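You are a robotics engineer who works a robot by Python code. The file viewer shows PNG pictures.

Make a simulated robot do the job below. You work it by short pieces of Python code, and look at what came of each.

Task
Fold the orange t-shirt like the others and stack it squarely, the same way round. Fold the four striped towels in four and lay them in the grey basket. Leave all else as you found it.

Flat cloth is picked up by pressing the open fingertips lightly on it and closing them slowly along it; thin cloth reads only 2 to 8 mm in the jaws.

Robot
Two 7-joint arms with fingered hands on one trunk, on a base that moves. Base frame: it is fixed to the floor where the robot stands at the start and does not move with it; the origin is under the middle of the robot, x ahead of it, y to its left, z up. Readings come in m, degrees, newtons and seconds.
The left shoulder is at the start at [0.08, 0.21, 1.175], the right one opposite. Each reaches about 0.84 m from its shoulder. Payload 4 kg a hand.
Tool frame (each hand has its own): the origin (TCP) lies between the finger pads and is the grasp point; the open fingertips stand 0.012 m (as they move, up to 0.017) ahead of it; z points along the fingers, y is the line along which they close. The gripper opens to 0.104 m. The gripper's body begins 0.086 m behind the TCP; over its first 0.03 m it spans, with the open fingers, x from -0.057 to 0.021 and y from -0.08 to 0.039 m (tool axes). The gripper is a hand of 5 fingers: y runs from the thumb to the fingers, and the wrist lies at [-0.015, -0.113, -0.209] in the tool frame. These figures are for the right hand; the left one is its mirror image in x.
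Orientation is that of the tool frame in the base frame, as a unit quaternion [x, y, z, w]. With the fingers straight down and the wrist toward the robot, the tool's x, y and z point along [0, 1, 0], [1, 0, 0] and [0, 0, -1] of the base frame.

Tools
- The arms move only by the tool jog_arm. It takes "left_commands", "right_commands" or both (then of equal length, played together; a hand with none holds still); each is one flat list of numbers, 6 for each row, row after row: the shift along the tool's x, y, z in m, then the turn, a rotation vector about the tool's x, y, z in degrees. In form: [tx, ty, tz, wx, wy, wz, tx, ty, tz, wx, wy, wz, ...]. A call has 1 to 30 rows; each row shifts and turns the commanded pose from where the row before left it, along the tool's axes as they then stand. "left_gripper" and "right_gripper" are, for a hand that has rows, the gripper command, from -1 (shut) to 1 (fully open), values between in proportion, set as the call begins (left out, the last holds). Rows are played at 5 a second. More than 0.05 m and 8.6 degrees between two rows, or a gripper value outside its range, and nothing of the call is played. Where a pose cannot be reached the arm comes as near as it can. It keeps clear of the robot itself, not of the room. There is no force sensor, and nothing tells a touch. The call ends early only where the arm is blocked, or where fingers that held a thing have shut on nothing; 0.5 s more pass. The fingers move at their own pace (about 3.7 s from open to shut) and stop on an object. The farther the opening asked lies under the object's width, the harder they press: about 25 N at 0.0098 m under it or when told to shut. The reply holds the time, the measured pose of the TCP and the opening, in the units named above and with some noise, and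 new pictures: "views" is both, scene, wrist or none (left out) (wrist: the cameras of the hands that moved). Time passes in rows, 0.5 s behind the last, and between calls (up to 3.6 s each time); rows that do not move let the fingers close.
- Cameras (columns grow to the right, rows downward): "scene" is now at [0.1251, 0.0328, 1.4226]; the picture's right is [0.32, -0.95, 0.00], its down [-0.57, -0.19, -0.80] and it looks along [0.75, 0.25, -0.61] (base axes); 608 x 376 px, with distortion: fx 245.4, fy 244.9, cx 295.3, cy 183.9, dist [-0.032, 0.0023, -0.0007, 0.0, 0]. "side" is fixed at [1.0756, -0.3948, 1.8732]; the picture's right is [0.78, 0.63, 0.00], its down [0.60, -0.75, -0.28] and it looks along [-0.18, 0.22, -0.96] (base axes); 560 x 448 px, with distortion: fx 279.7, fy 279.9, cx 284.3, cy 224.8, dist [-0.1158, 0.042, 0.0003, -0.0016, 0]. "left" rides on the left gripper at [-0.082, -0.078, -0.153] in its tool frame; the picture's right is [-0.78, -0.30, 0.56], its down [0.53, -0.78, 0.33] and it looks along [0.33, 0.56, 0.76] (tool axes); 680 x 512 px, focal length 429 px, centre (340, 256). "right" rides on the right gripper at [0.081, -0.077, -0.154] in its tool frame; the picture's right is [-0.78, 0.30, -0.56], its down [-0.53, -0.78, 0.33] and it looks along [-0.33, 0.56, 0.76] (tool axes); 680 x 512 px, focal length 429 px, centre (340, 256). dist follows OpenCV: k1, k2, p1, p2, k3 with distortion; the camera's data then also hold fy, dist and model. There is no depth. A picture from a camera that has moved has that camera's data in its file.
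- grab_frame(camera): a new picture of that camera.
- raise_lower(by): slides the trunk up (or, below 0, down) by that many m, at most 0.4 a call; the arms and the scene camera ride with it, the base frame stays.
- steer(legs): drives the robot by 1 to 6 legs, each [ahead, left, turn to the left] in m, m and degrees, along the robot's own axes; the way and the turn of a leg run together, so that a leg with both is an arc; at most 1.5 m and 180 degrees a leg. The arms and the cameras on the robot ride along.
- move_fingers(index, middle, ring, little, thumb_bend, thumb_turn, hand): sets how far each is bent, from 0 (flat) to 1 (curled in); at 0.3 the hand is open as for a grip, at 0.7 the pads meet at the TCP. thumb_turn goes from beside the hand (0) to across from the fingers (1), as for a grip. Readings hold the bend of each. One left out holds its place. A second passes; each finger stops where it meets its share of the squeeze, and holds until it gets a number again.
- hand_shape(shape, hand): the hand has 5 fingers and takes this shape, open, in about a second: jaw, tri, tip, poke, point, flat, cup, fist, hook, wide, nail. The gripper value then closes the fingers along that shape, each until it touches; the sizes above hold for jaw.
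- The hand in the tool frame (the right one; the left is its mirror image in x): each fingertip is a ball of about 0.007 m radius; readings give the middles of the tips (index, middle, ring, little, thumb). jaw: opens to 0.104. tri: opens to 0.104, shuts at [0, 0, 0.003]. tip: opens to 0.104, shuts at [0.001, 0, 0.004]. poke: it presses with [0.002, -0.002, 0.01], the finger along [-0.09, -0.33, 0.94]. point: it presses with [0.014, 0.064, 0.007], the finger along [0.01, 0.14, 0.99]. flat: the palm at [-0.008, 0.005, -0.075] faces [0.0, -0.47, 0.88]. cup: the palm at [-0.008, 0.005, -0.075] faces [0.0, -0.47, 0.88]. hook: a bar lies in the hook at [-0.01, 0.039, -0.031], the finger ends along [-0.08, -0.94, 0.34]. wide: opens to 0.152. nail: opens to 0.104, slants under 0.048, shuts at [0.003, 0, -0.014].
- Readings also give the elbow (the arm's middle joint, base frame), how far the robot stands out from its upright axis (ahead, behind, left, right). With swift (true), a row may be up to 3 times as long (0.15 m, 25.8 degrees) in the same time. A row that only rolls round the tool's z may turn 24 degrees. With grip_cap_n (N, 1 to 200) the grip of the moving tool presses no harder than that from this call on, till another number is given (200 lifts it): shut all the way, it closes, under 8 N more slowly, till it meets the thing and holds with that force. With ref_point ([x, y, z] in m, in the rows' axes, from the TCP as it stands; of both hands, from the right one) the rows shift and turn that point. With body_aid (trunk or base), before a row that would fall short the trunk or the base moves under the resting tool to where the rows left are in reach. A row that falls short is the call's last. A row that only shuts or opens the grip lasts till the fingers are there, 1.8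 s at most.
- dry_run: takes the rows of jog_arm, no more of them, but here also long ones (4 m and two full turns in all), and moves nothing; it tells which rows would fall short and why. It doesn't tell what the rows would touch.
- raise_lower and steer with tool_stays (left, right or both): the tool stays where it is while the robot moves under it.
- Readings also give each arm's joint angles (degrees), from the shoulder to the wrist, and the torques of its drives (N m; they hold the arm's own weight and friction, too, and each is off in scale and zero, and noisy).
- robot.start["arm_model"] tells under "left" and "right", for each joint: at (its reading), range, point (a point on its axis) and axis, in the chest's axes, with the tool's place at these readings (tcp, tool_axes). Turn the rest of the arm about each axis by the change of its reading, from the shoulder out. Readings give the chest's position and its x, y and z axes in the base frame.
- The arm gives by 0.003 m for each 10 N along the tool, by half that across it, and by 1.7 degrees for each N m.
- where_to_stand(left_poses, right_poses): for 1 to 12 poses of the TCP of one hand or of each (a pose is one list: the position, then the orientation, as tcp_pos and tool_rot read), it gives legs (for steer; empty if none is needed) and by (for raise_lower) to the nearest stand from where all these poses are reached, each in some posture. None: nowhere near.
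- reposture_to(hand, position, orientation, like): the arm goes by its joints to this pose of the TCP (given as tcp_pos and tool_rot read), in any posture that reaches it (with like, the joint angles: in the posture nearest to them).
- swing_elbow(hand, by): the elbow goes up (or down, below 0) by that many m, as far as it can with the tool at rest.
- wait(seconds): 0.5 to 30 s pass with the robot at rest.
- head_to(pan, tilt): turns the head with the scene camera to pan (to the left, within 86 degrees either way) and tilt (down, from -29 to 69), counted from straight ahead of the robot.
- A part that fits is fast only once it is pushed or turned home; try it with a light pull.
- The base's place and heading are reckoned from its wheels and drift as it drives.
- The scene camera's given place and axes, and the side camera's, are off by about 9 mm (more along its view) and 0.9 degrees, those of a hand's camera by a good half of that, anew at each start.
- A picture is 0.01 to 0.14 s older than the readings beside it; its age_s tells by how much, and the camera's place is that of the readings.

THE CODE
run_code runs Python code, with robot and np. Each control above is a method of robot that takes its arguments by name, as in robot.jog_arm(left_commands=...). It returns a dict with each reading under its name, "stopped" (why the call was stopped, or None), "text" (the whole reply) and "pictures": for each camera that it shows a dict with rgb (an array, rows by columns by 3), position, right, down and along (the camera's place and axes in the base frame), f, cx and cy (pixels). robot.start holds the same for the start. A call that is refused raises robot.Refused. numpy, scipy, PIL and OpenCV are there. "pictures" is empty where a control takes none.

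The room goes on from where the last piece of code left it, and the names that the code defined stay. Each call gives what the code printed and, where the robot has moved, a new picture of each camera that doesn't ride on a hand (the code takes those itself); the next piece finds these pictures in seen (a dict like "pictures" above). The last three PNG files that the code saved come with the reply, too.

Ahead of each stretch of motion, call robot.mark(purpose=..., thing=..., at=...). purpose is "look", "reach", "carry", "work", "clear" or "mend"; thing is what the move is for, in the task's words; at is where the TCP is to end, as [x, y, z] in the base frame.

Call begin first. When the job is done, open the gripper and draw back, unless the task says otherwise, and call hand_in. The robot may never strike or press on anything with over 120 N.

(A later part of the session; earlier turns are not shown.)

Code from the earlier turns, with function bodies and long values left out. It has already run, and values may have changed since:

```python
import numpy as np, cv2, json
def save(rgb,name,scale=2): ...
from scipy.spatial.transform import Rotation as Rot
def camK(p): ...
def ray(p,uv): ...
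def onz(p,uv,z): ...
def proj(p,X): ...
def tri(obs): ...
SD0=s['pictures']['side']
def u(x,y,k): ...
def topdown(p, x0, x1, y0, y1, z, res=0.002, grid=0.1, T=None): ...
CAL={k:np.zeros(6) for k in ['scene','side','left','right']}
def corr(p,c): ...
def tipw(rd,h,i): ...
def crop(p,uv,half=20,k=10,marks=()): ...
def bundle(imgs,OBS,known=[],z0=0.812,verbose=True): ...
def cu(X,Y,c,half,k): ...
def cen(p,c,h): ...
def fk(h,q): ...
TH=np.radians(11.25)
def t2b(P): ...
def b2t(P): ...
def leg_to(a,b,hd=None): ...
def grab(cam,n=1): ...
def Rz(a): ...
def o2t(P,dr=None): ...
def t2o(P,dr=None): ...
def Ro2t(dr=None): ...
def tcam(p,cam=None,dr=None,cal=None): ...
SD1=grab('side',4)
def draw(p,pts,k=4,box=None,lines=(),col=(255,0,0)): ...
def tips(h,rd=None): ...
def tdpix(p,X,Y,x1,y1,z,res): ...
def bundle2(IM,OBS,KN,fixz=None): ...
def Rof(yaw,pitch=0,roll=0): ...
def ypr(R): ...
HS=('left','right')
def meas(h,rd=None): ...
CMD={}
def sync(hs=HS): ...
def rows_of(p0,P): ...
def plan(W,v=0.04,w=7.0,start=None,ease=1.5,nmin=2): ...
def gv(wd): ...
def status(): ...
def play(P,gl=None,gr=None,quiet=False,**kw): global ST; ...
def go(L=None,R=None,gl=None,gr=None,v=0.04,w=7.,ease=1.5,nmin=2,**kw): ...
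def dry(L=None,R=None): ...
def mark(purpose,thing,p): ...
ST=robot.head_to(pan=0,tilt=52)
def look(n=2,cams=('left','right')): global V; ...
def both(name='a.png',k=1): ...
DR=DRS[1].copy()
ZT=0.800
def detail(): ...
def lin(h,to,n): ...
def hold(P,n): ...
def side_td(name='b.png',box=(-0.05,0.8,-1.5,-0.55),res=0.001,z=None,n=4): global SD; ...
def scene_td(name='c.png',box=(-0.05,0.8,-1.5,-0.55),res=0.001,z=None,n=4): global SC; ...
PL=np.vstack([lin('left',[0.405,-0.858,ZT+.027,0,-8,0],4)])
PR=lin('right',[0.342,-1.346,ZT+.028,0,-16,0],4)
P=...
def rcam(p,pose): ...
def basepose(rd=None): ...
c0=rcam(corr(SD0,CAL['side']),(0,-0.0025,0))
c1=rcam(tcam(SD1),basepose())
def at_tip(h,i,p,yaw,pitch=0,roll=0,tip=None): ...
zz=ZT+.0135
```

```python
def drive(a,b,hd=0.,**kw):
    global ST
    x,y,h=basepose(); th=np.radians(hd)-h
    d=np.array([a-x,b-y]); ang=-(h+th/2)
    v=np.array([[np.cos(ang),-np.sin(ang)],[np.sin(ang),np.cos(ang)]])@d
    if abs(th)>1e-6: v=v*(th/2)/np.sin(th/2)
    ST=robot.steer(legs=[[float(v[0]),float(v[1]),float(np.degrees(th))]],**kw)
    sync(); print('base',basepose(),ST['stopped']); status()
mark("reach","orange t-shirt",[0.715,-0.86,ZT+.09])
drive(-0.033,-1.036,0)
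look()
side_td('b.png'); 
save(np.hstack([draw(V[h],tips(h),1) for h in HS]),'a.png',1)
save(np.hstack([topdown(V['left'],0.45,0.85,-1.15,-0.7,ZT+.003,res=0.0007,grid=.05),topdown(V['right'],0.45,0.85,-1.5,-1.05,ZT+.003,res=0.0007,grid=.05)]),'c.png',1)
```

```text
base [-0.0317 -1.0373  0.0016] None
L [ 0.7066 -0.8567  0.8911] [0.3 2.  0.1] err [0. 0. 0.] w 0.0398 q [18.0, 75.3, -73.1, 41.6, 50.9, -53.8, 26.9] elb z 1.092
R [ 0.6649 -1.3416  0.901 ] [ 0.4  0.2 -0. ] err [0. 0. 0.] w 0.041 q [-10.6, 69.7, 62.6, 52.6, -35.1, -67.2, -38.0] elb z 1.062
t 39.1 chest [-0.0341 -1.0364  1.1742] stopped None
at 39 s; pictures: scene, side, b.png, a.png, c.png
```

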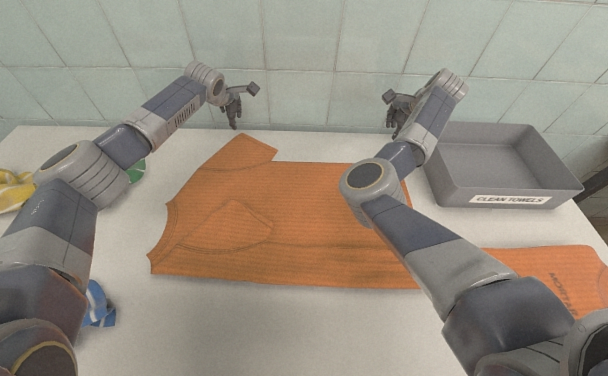

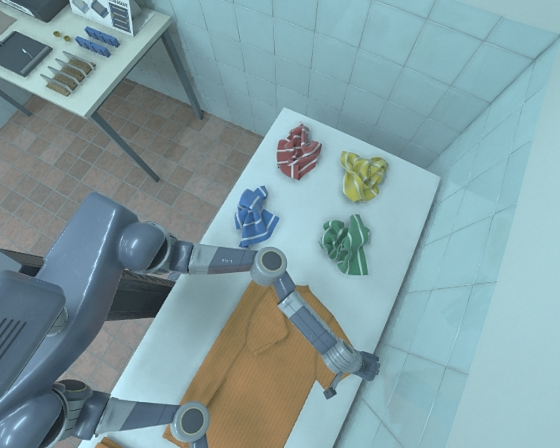

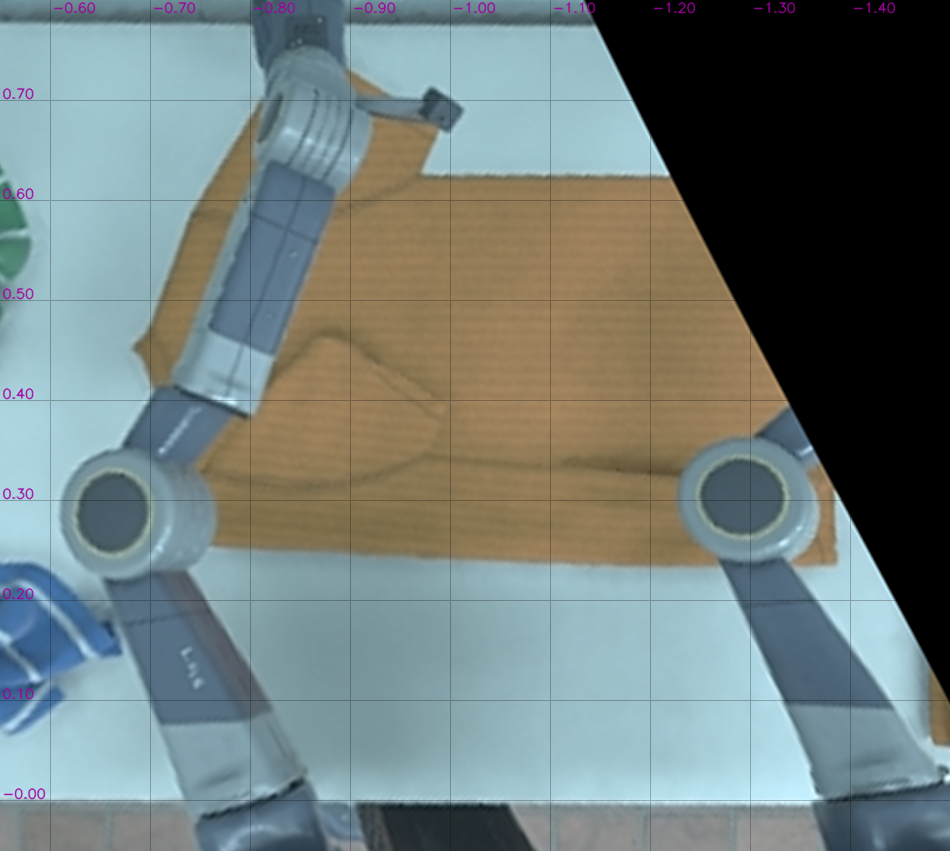

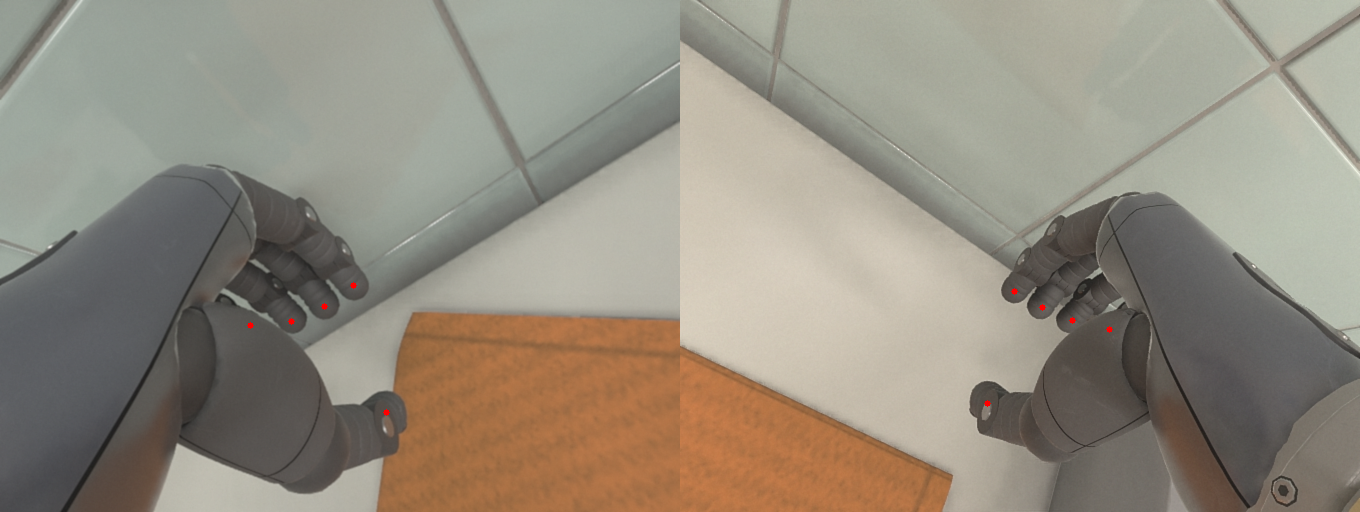

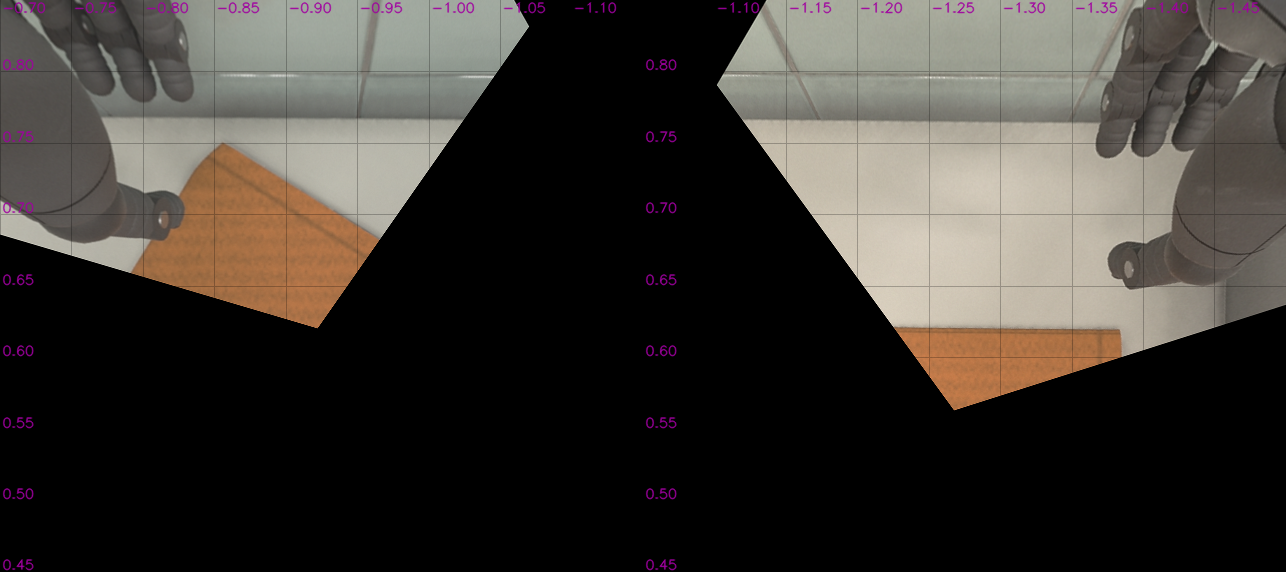

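```python
r=dry(L=[[0.711,-0.866,ZT+.01,0,2,0],[0.62,-0.866,ZT+.14,0,8,0],[0.5,-0.866,ZT+.16,0,15,0],[0.34,-0.866,ZT+.03,0,25,0],[0.28,-0.866,ZT+.08,0,10,0]],
    R=[[0.582,-1.35,ZT+.01,0,2,0],[0.55,-1.35,ZT+.06,0,10,0],[0.5,-1.35,ZT+.07,0,20,0],[0.39,-1.35,ZT+.03,0,30,0],[0.33,-1.35,ZT+.08,0,10,0]])
assert 'every row is in reach' in r['text']
ZP=ZT+.0098
def pinch(dl=None,dr=None,n=6,nh=3,**kw):
    P={}
    for h,d in zip(HS,(dl,dr)):
        if d is not None:
            to=CMD[h].copy(); to[:3]+=Rof(CMD[h][3])@np.array([0,d,0]); P[h]=hold(lin(h,to,n),nh)
    play(P,gl=0 if dl is not None else None,gr=0 if dr is not None else None,**kw)
go(L=[[0.711,-0.865,ZT+.035,0,2,0],[0.711,-0.866,ZP,0,2,0]],R=[[0.585,-1.35,ZT+.035,0,2,0],[0.582,-1.35,ZP,0,2,0]],v=[.025,.008])
both('b.png')
mark("work","orange t-shirt",[0.35,-0.866,ZT+.028])
pinch(-.018,-.018)
go(L=[[0.683,-0.866,ZT+.04,0,2,0],[0.655,-0.866,ZT+.08,0,4,0]],R=[[0.562,-1.35,ZT+.028,0,3,0],[0.553,-1.35,ZT+.045,0,6,0]],v=.014)
both()
```

```text
left hand would fall short: row 5 (row 5: the arm would meet the robot's body; short by 0.005 m and 1.0 degrees; the last pose is in reach with the trunk moved by 0.05 m; with body_aid the robot looks for a place from which the rows are in reach)
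left fingertips at the last pose, as now bent (base frame): [[0.988, -0.481, 0.88], [0.985, -0.465, 0.88], [0.981, -0.449, 0.884], [0.979, -0.434, 0.896], [0.934, -0.486, 0.871]]
right fingertips at the last pose, as now bent (base frame): [[1.132, -0.934, 0.88], [1.135, -0.95, 0.881], [1.139, -0.967, 0.885], [1.141, -0.982, 0.897], [1.08, -0.951, 0.872]]
Traceback (most recent call last):
  File "code23", line 4, in <module>
    assert 'every row is in reach' in r['text']
           ^^^^^^^^^^^^^^^^^^^^^^^^^^^^^^^^^^^^
AssertionError
at 39 s; pictures: scene, side
```

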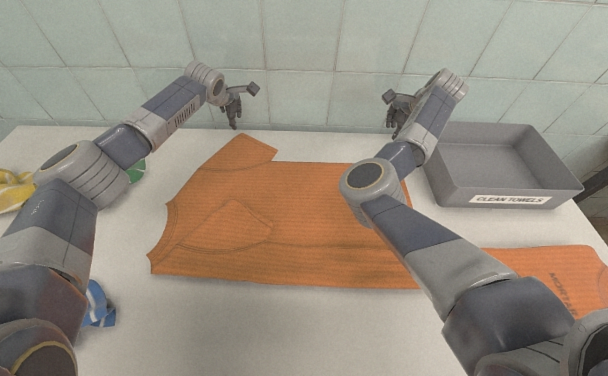

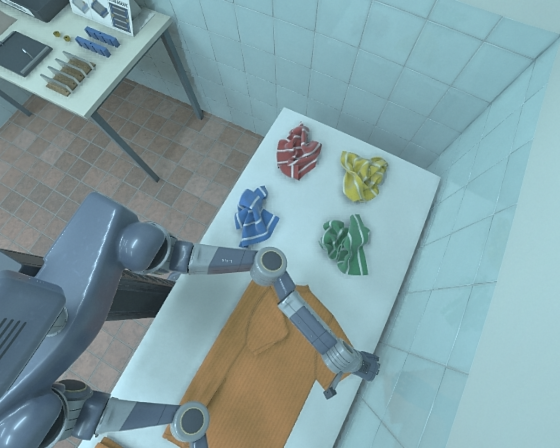

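```python
ZP=ZT+.0098
def pinch(dl=None,dr=None,n=6,nh=3,**kw):
    P={}
    for h,d in zip(HS,(dl,dr)):
        if d is not None:
            to=CMD[h].copy(); to[:3]+=Rof(CMD[h][3])@np.array([0,d,0]); P[h]=hold(lin(h,to,n),nh)
    play(P,gl=0 if dl is not None else None,gr=0 if dr is not None else None,**kw)
mark("reach","orange t-shirt",[0.711,-0.866,ZP])
go(L=[[0.711,-0.865,ZT+.035,0,2,0],[0.711,-0.866,ZP,0,2,0]],R=[[0.585,-1.35,ZT+.035,0,2,0],[0.582,-1.35,ZP,0,2,0]],v=[.025,.008])
both('b.png')
mark("work","orange t-shirt",[0.35,-0.866,ZT+.028])
pinch(-.018,-.018)
go(L=[[0.683,-0.866,ZT+.04,0,2,0],[0.655,-0.866,ZT+.08,0,4,0]],R=[[0.562,-1.35,ZT+.028,0,3,0],[0.553,-1.35,ZT+.045,0,6,0]],v=.014)
both()
```

```text
L [ 0.7111 -0.8658  0.8137] [0.3 2.  0.1] err [0.1 0.2 3.9] w 0.04 q [11.6, 69.2, -72.2, 29.4, 49.1, -43.4, 24.4] elb z 1.063
R [ 0.582  -1.3496  0.8136] [-0.1  1.9 -0.2] err [0.  0.4 3.8] w 0.0415 q [-20.4, 52.7, 71.3, 72.4, -20.5, -66.0, -49.4] elb z 0.988
t 41.4 chest [-0.0365 -1.0361  1.1749] stopped None
L [ 0.6934 -0.8663  0.8138] [0.2 2.1 0.1] err [ 0.4 -0.3  4. ] w 0.0 q [16.4, 67.2, -73.9, 38.9, 44.8, -46.1, 29.8] elb z 1.053
R [ 0.5641 -1.3495  0.8135] [-0.1  2.1 -0.2] err [0.1 0.5 3.7] w 0.0 q [-22.7, 50.5, 72.3, 77.2, -18.4, -68.2, -50.4] elb z 0.979
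t 43.7 chest [-0.0365 -1.0361  1.1747] stopped None
L [ 0.6547 -0.8655  0.8796] [-0.1  4.   0.2] err [-0.3  0.5 -0.4] w 0.0 q [27.8, 69.8, -77.1, 62.5, 41.8, -57.5, 38.7] elb z 1.066
R [ 0.5532 -1.3501  0.8451] [-0.   6.  -0.1] err [ 0.2 -0.1  0.1] w 0.0 q [-25.6, 50.5, 73.7, 85.8, -15.2, -72.0, -52.9] elb z 0.979
t 46.9 chest [-0.0346 -1.0362  1.174 ] stopped None
at 50 s; pictures: scene, side, b.png, a.png
```

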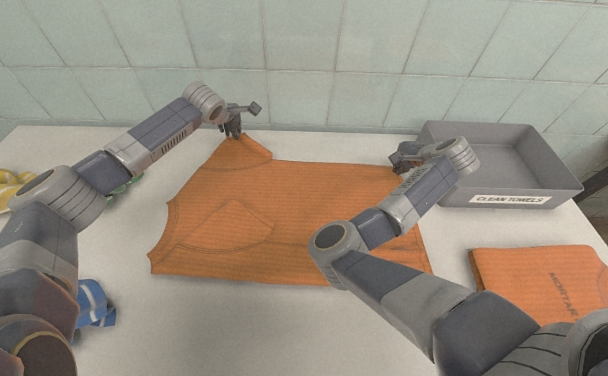

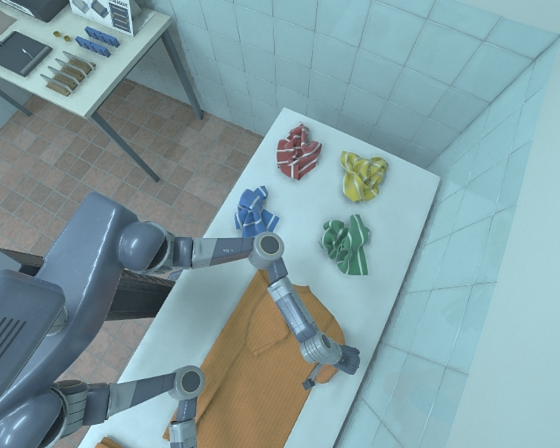

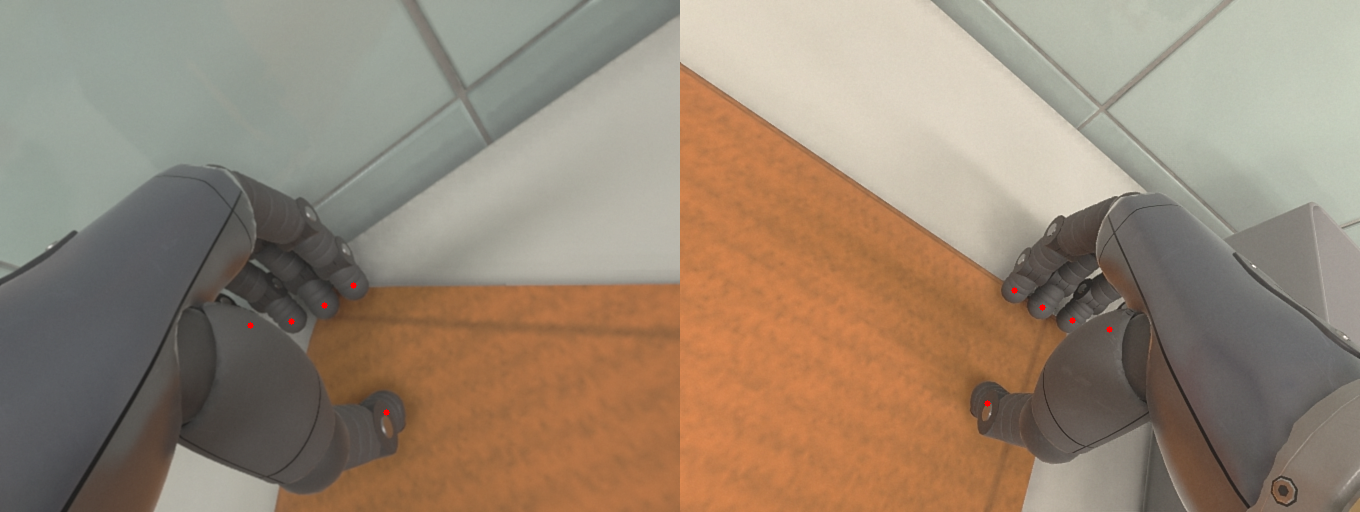

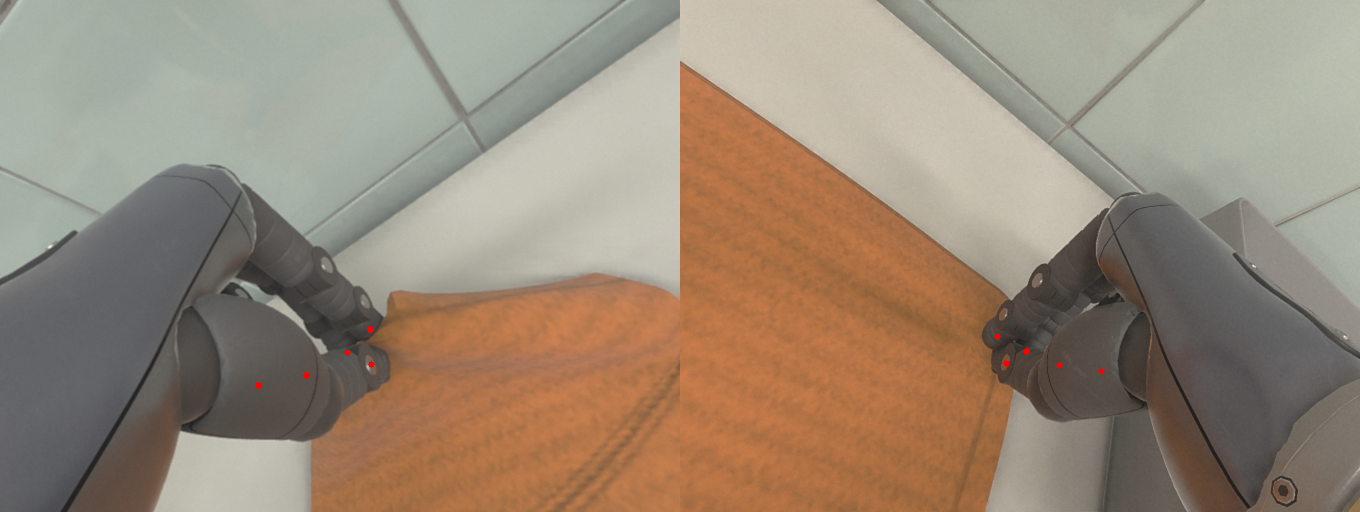

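```python
go(L=[[0.585,-0.866,ZT+.15,0,9,0],[0.50,-0.866,ZT+.175,0,14,0],[0.41,-0.866,ZT+.125,0,20,0],[0.36,-0.866,ZT+.06,0,24,0]],
   R=[[0.53,-1.35,ZT+.07,0,13,0],[0.495,-1.35,ZT+.08,0,20,0],[0.455,-1.35,ZT+.062,0,26,0],[0.43,-1.35,ZT+.04,0,30,0]],v=.022)
both(); side_td(); scene_td()
```

```text
L [ 0.3604 -0.8664  0.8598] [ 0.1 24.   0.2] err [ 0.4 -0.4 -0.2] w 0.0 q [86.4, 51.7, -137.9, 130.6, -27.3, -65.5, 78.0] elb z 1.0
R [ 0.4308 -1.3503  0.8405] [-0.2 29.8 -0.3] err [ 0.8 -0.3  0.5] w 0.0 q [-59.9, 32.9, 119.2, 112.0, 35.1, -69.1, -76.3] elb z 0.928
t 55.1 chest [-0.0366 -1.0358  1.1742] stopped None
at 56 s; pictures: scene, side, a.png, b.png, c.png
```

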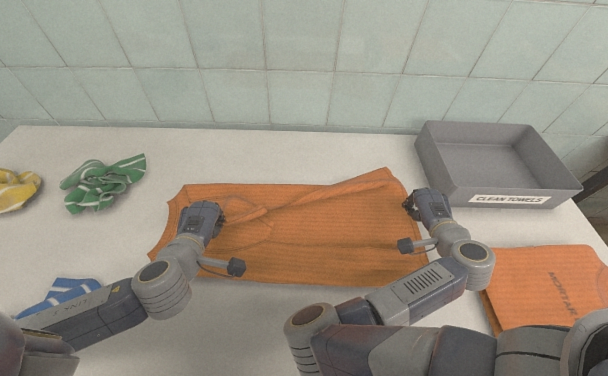

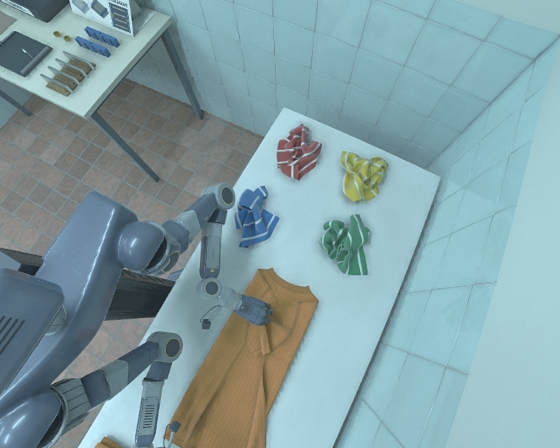

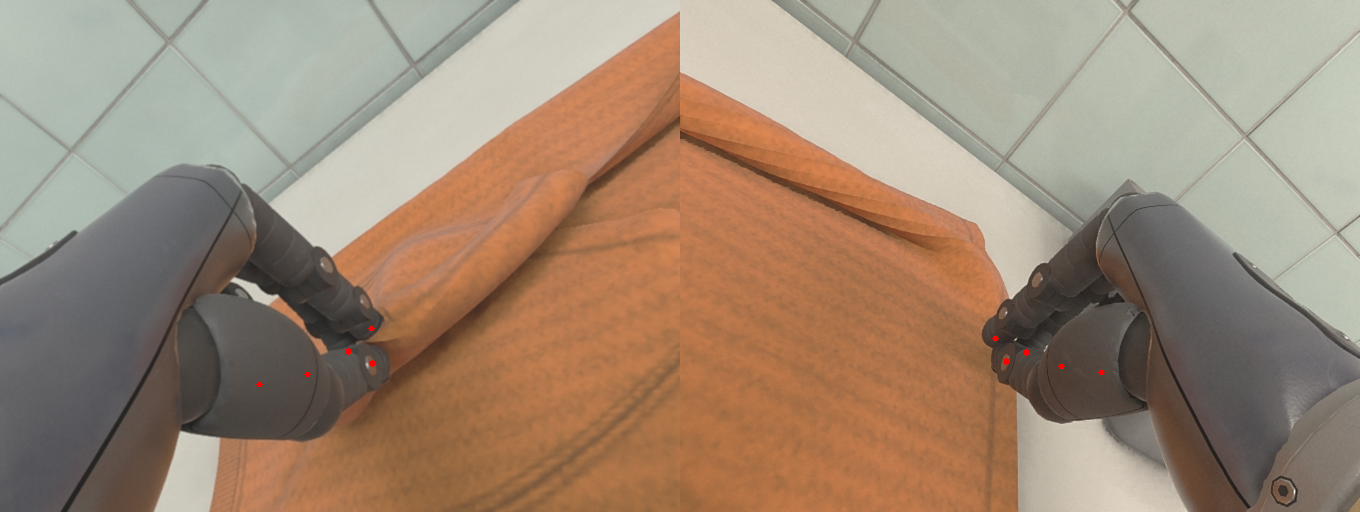

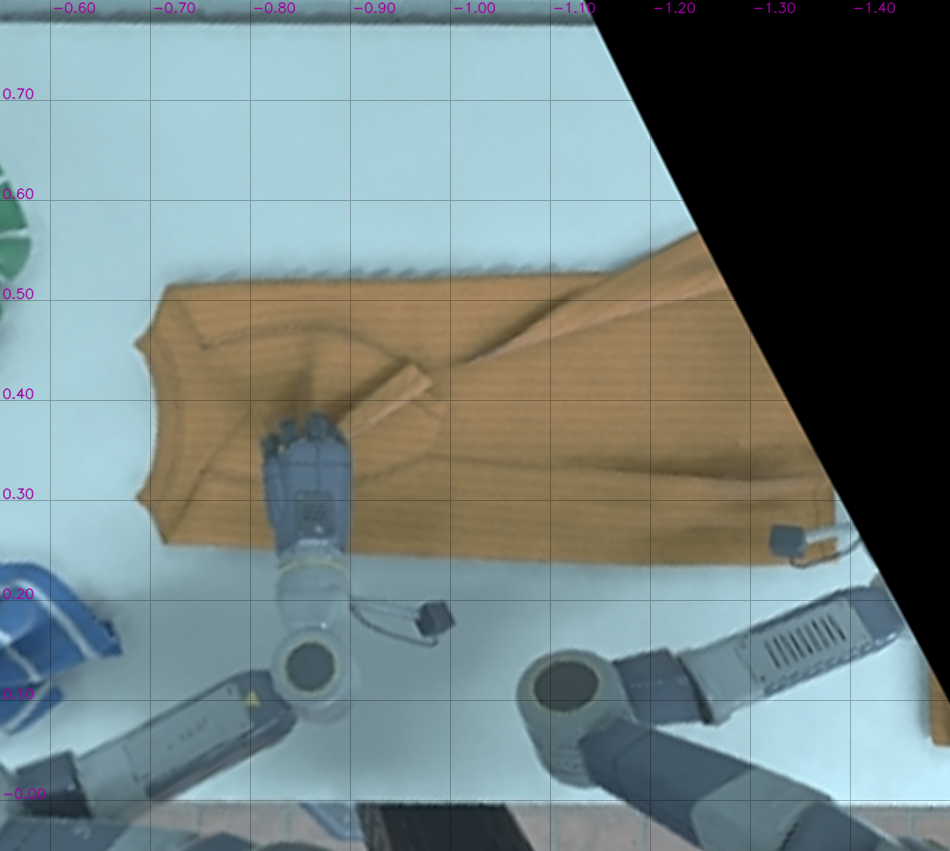

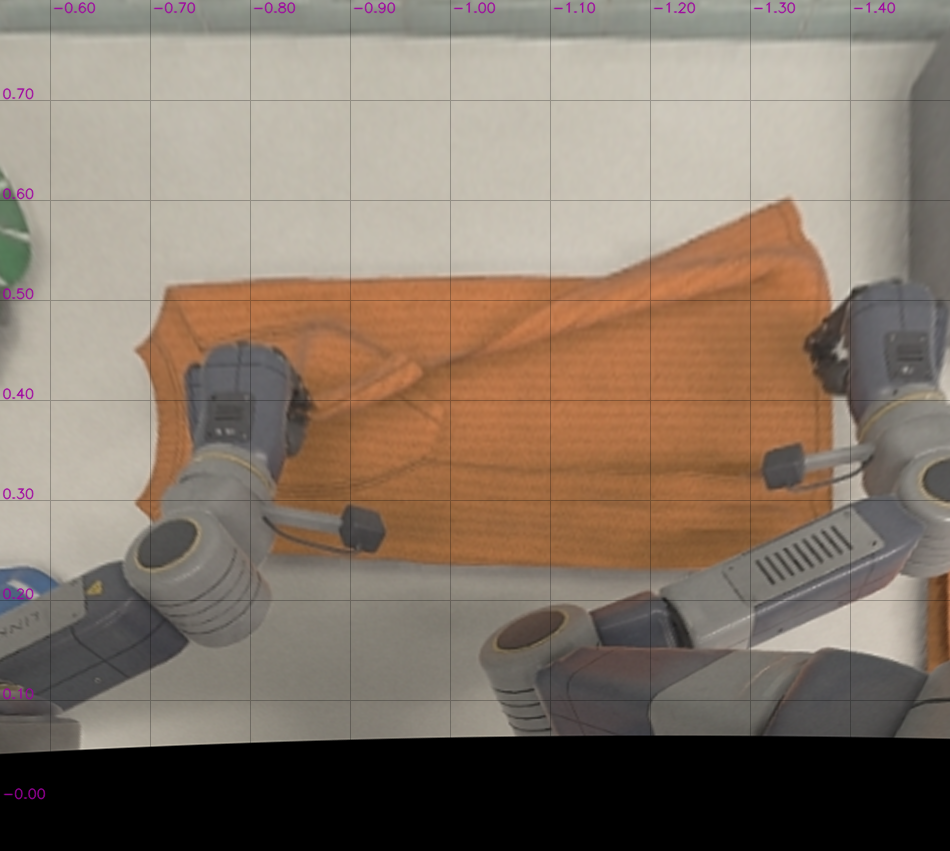

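```python
mark("mend","orange t-shirt",[0.546,-1.338,ZT+.04])
go(L=[[0.352,-0.866,ZT+.05,0,24,0],[0.348,-0.866,ZT+.04,0,24,0]],R=[[0.48,-1.345,ZT+.07,10,15,0],[0.546,-1.338,ZT+.055,22,2,0]],gr=.048,v=.018)
both()
save(topdown(V['right'],0.40,0.70,-1.45,-1.1,ZT+.005,res=0.0004,grid=.05),'b.png',1)
scene_td()
```

```text
L [ 0.3484 -0.8658  0.8398] [ 0.1 24.   0.2] err [ 0.4  0.2 -0.2] w 0.0 q [89.1, 52.0, -144.6, 128.6, -33.8, -63.9, 82.8] elb z 1.003
R [ 0.5463 -1.3392  0.8551] [21.9  1.5 -0.1] err [ 0.3 -1.2  0.1] w 0.0485 q [-12.9, 49.1, 58.6, 78.7, -6.3, -88.9, -64.3] elb z 0.971
t 57.7 chest [-0.0357 -1.0362  1.1747] stopped None
at 60 s; pictures: scene, side, a.png, b.png, c.png
```

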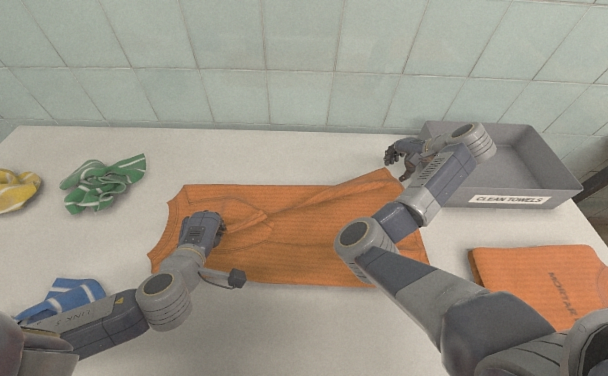

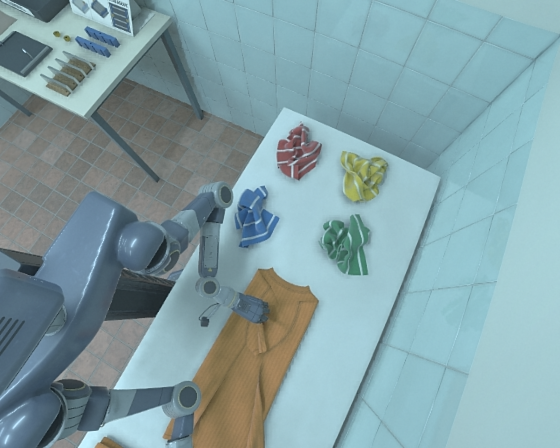

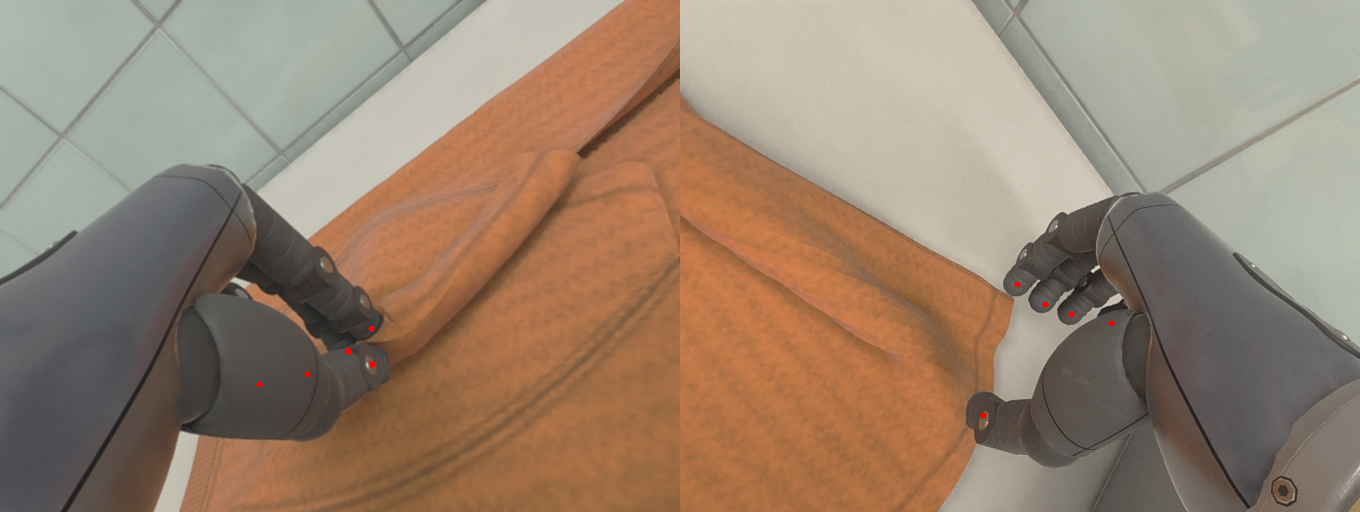

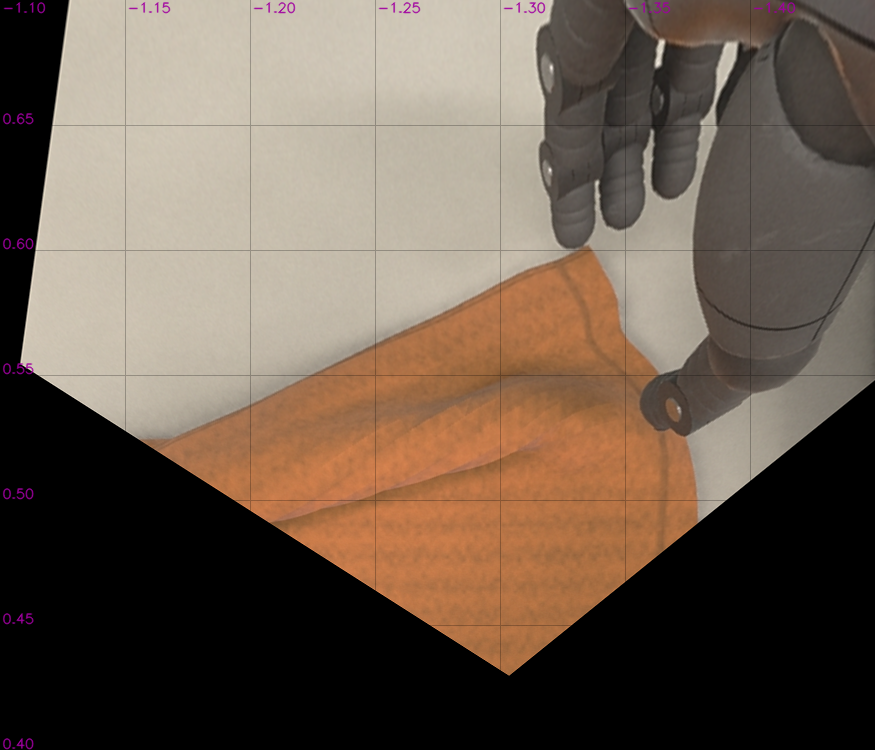

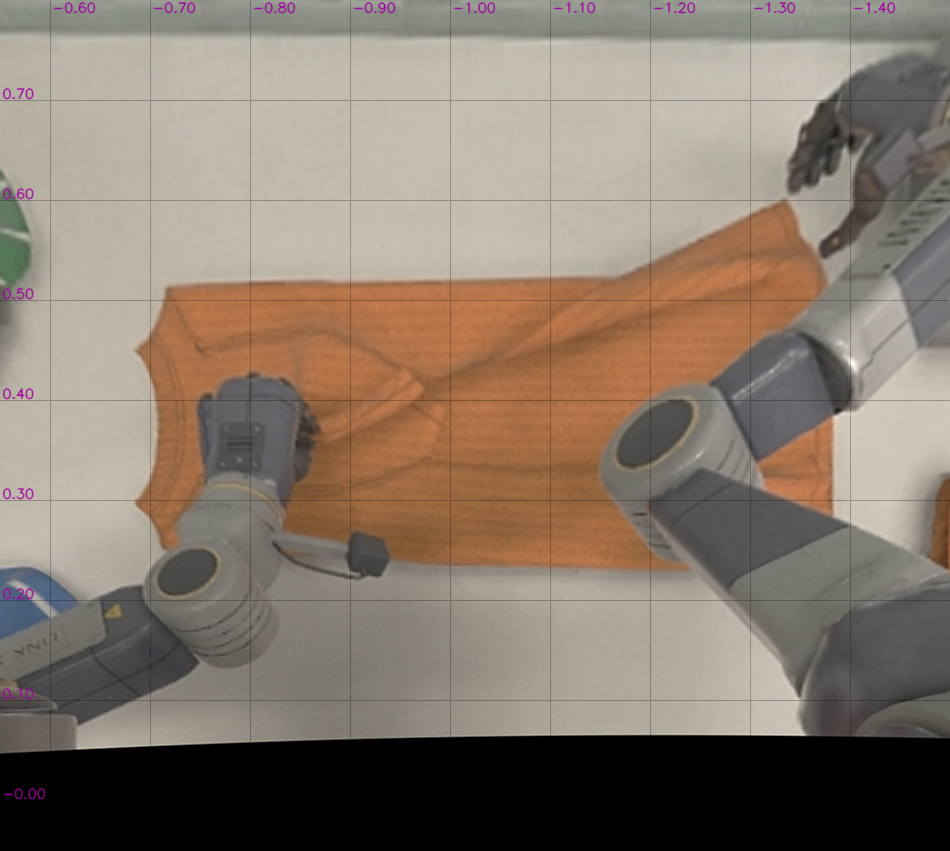

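```python
go(R=[[0.548,-1.320,ZT+.032,22,2,0],[0.548,-1.319,ZP,22,2,0]],gr=.04,v=[.012,.008])
look(); a=draw(V['right'],tips('right'),1)
pinch(None,-.008)
look(); b=draw(V['right'],tips('right'),1)
go(R=[[0.535,-1.328,ZT+.04,18,4,0],[0.525,-1.338,ZT+.07,12,10,0]],v=.014)
look(); c=draw(V['right'],tips('right'),1)
save(np.hstack([a,b]),'a.png',1); save(c,'b.png',1.5); scene_td()
```

```text
L [ 0.3478 -0.8652  0.84  ] [ 0.2 24.1  0.2] err [-0.2  0.8 -0. ] w 0.0 q [89.1, 51.9, -144.5, 128.6, -33.7, -63.9, 82.8] elb z 1.003
R [ 0.5483 -1.3192  0.8136] [21.7  1.6 -0.3] err [ 0.3 -0.2  3.8] w 0.0408 q [-16.3, 44.4, 60.0, 76.2, -3.5, -81.8, -63.4] elb z 0.954
t 62.2 chest [-0.0371 -1.0355  1.1749] stopped None
L [ 0.3477 -0.8652  0.8402] [ 0.2 24.1  0.2] err [-0.3  0.8  0.2] w 0.0 q [89.0, 51.9, -144.4, 128.6, -33.5, -63.9, 82.7] elb z 1.002
R [ 0.5414 -1.3214  0.8144] [21.7  1.9 -0.3] err [0.8 0.6 4.6] w 0.0 q [-17.0, 44.2, 61.5, 77.8, -3.6, -82.8, -64.4] elb z 0.953
t 64.5 chest [-0.0374 -1.0354  1.1743] stopped None
L [ 0.3483 -0.8656  0.8401] [ 0.2 24.   0.2] err [0.3 0.4 0.1] w 0.0 q [89.1, 52.0, -144.5, 128.7, -33.6, -64.0, 82.7] elb z 1.003
R [ 0.5254 -1.3384  0.8705] [12.   9.7  0.2] err [ 0.4 -0.4  0.5] w 0.0 q [-21.5, 43.1, 66.0, 92.7, 0.2, -85.0, -59.0] elb z 0.95
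t 66.8 chest [-0.0361 -1.036   1.1744] stopped None
at 67 s; pictures: scene, side, a.png, b.png, c.png
```

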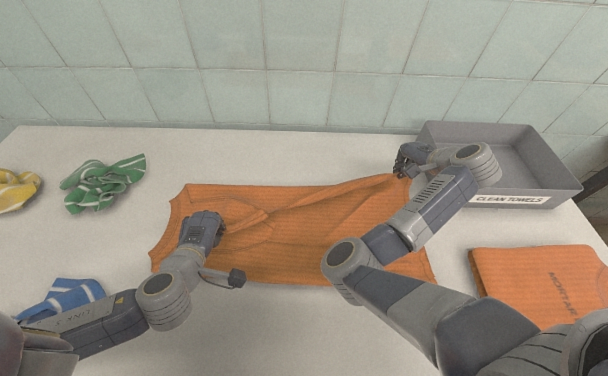

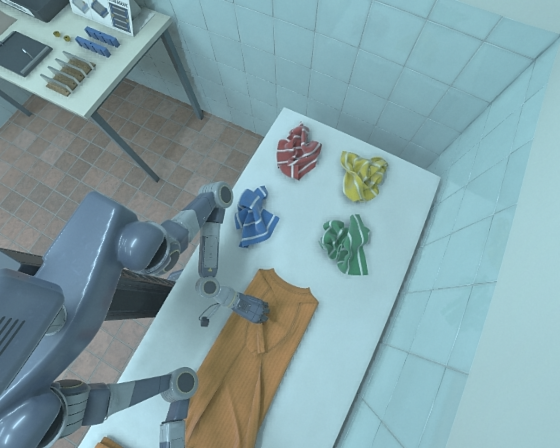

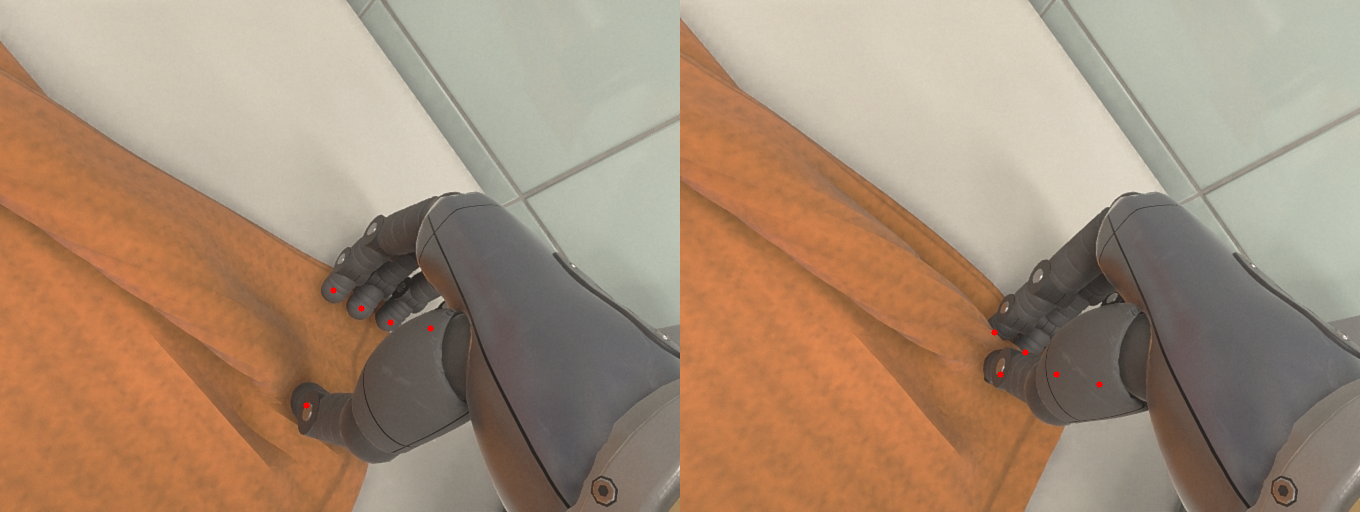

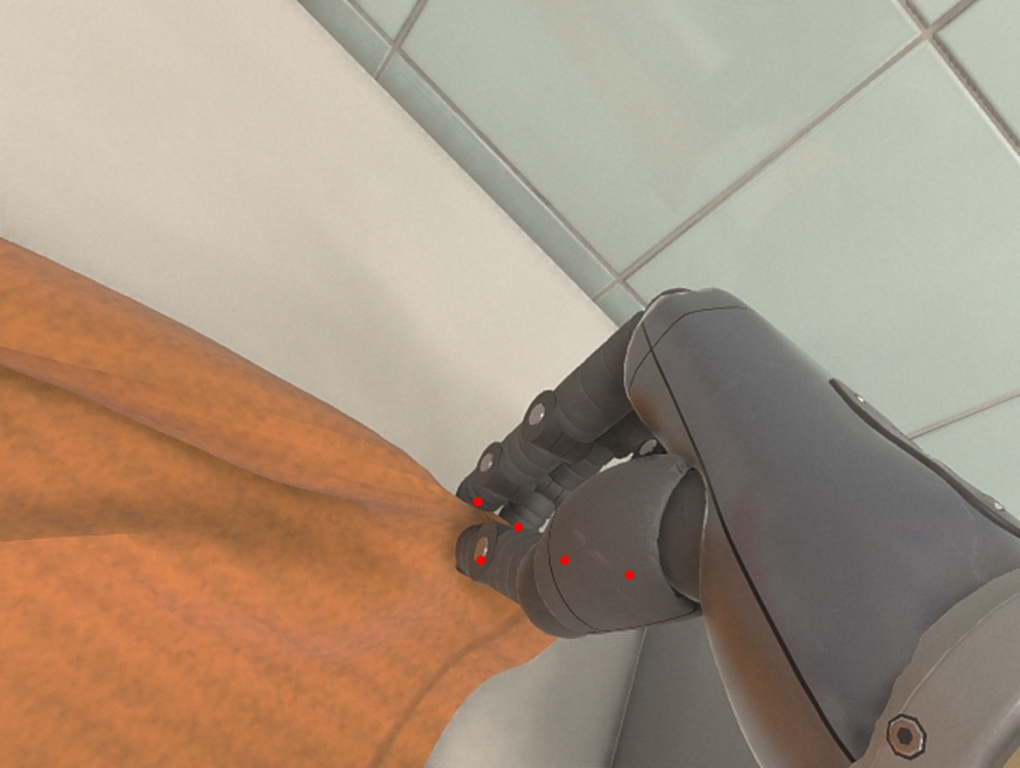

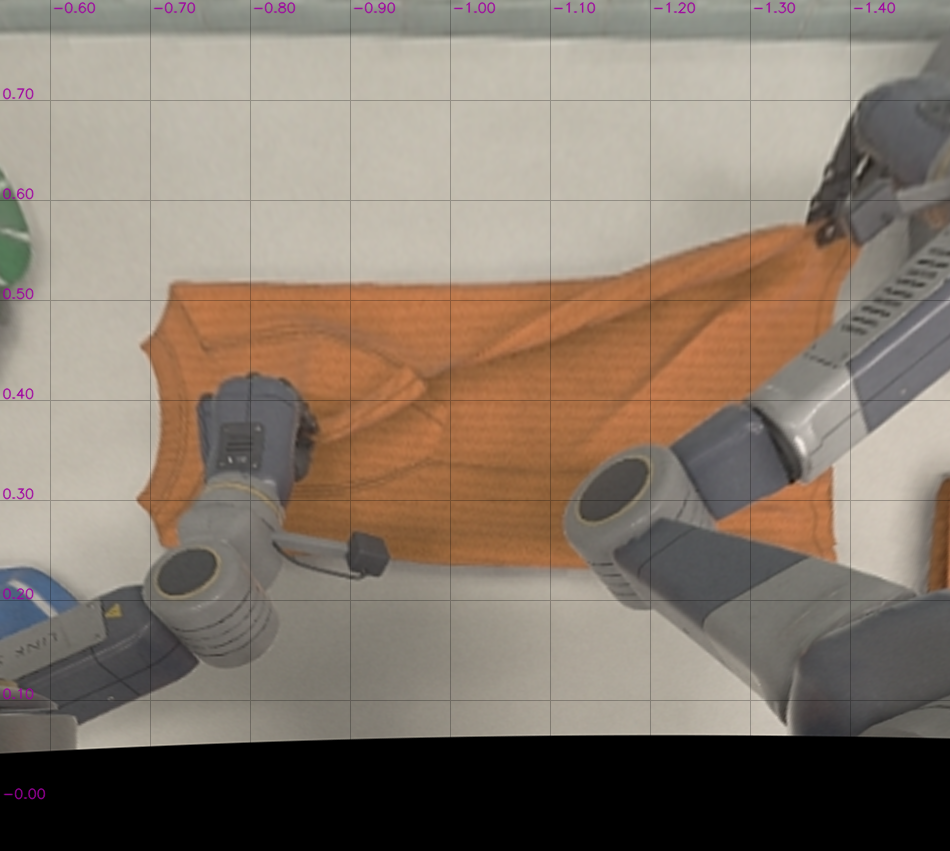

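```python
mark("work","orange t-shirt",[0.42,-1.345,ZT+.032])
go(R=[[0.49,-1.343,ZT+.075,6,18,0],[0.45,-1.345,ZT+.058,2,26,0],[0.422,-1.345,ZT+.035,0,32,0]],v=.016)
both(); side_td(); scene_td()
```

```text
L [ 0.3483 -0.8654  0.8399] [ 0.2 24.   0.2] err [ 0.3  0.6 -0.1] w 0.0 q [89.0, 51.9, -144.3, 128.6, -33.5, -63.9, 82.6] elb z 1.002
R [ 0.4229 -1.3445  0.8354] [ 0.1 32.  -0.1] err [0.9 0.5 0.4] w 0.0 q [-70.5, 29.0, 127.2, 112.0, 42.2, -64.8, -75.9] elb z 0.918
t 69.7 chest [-0.0367 -1.0357  1.1743] stopped None
at 70 s; pictures: scene, side, a.png, b.png, c.png
```

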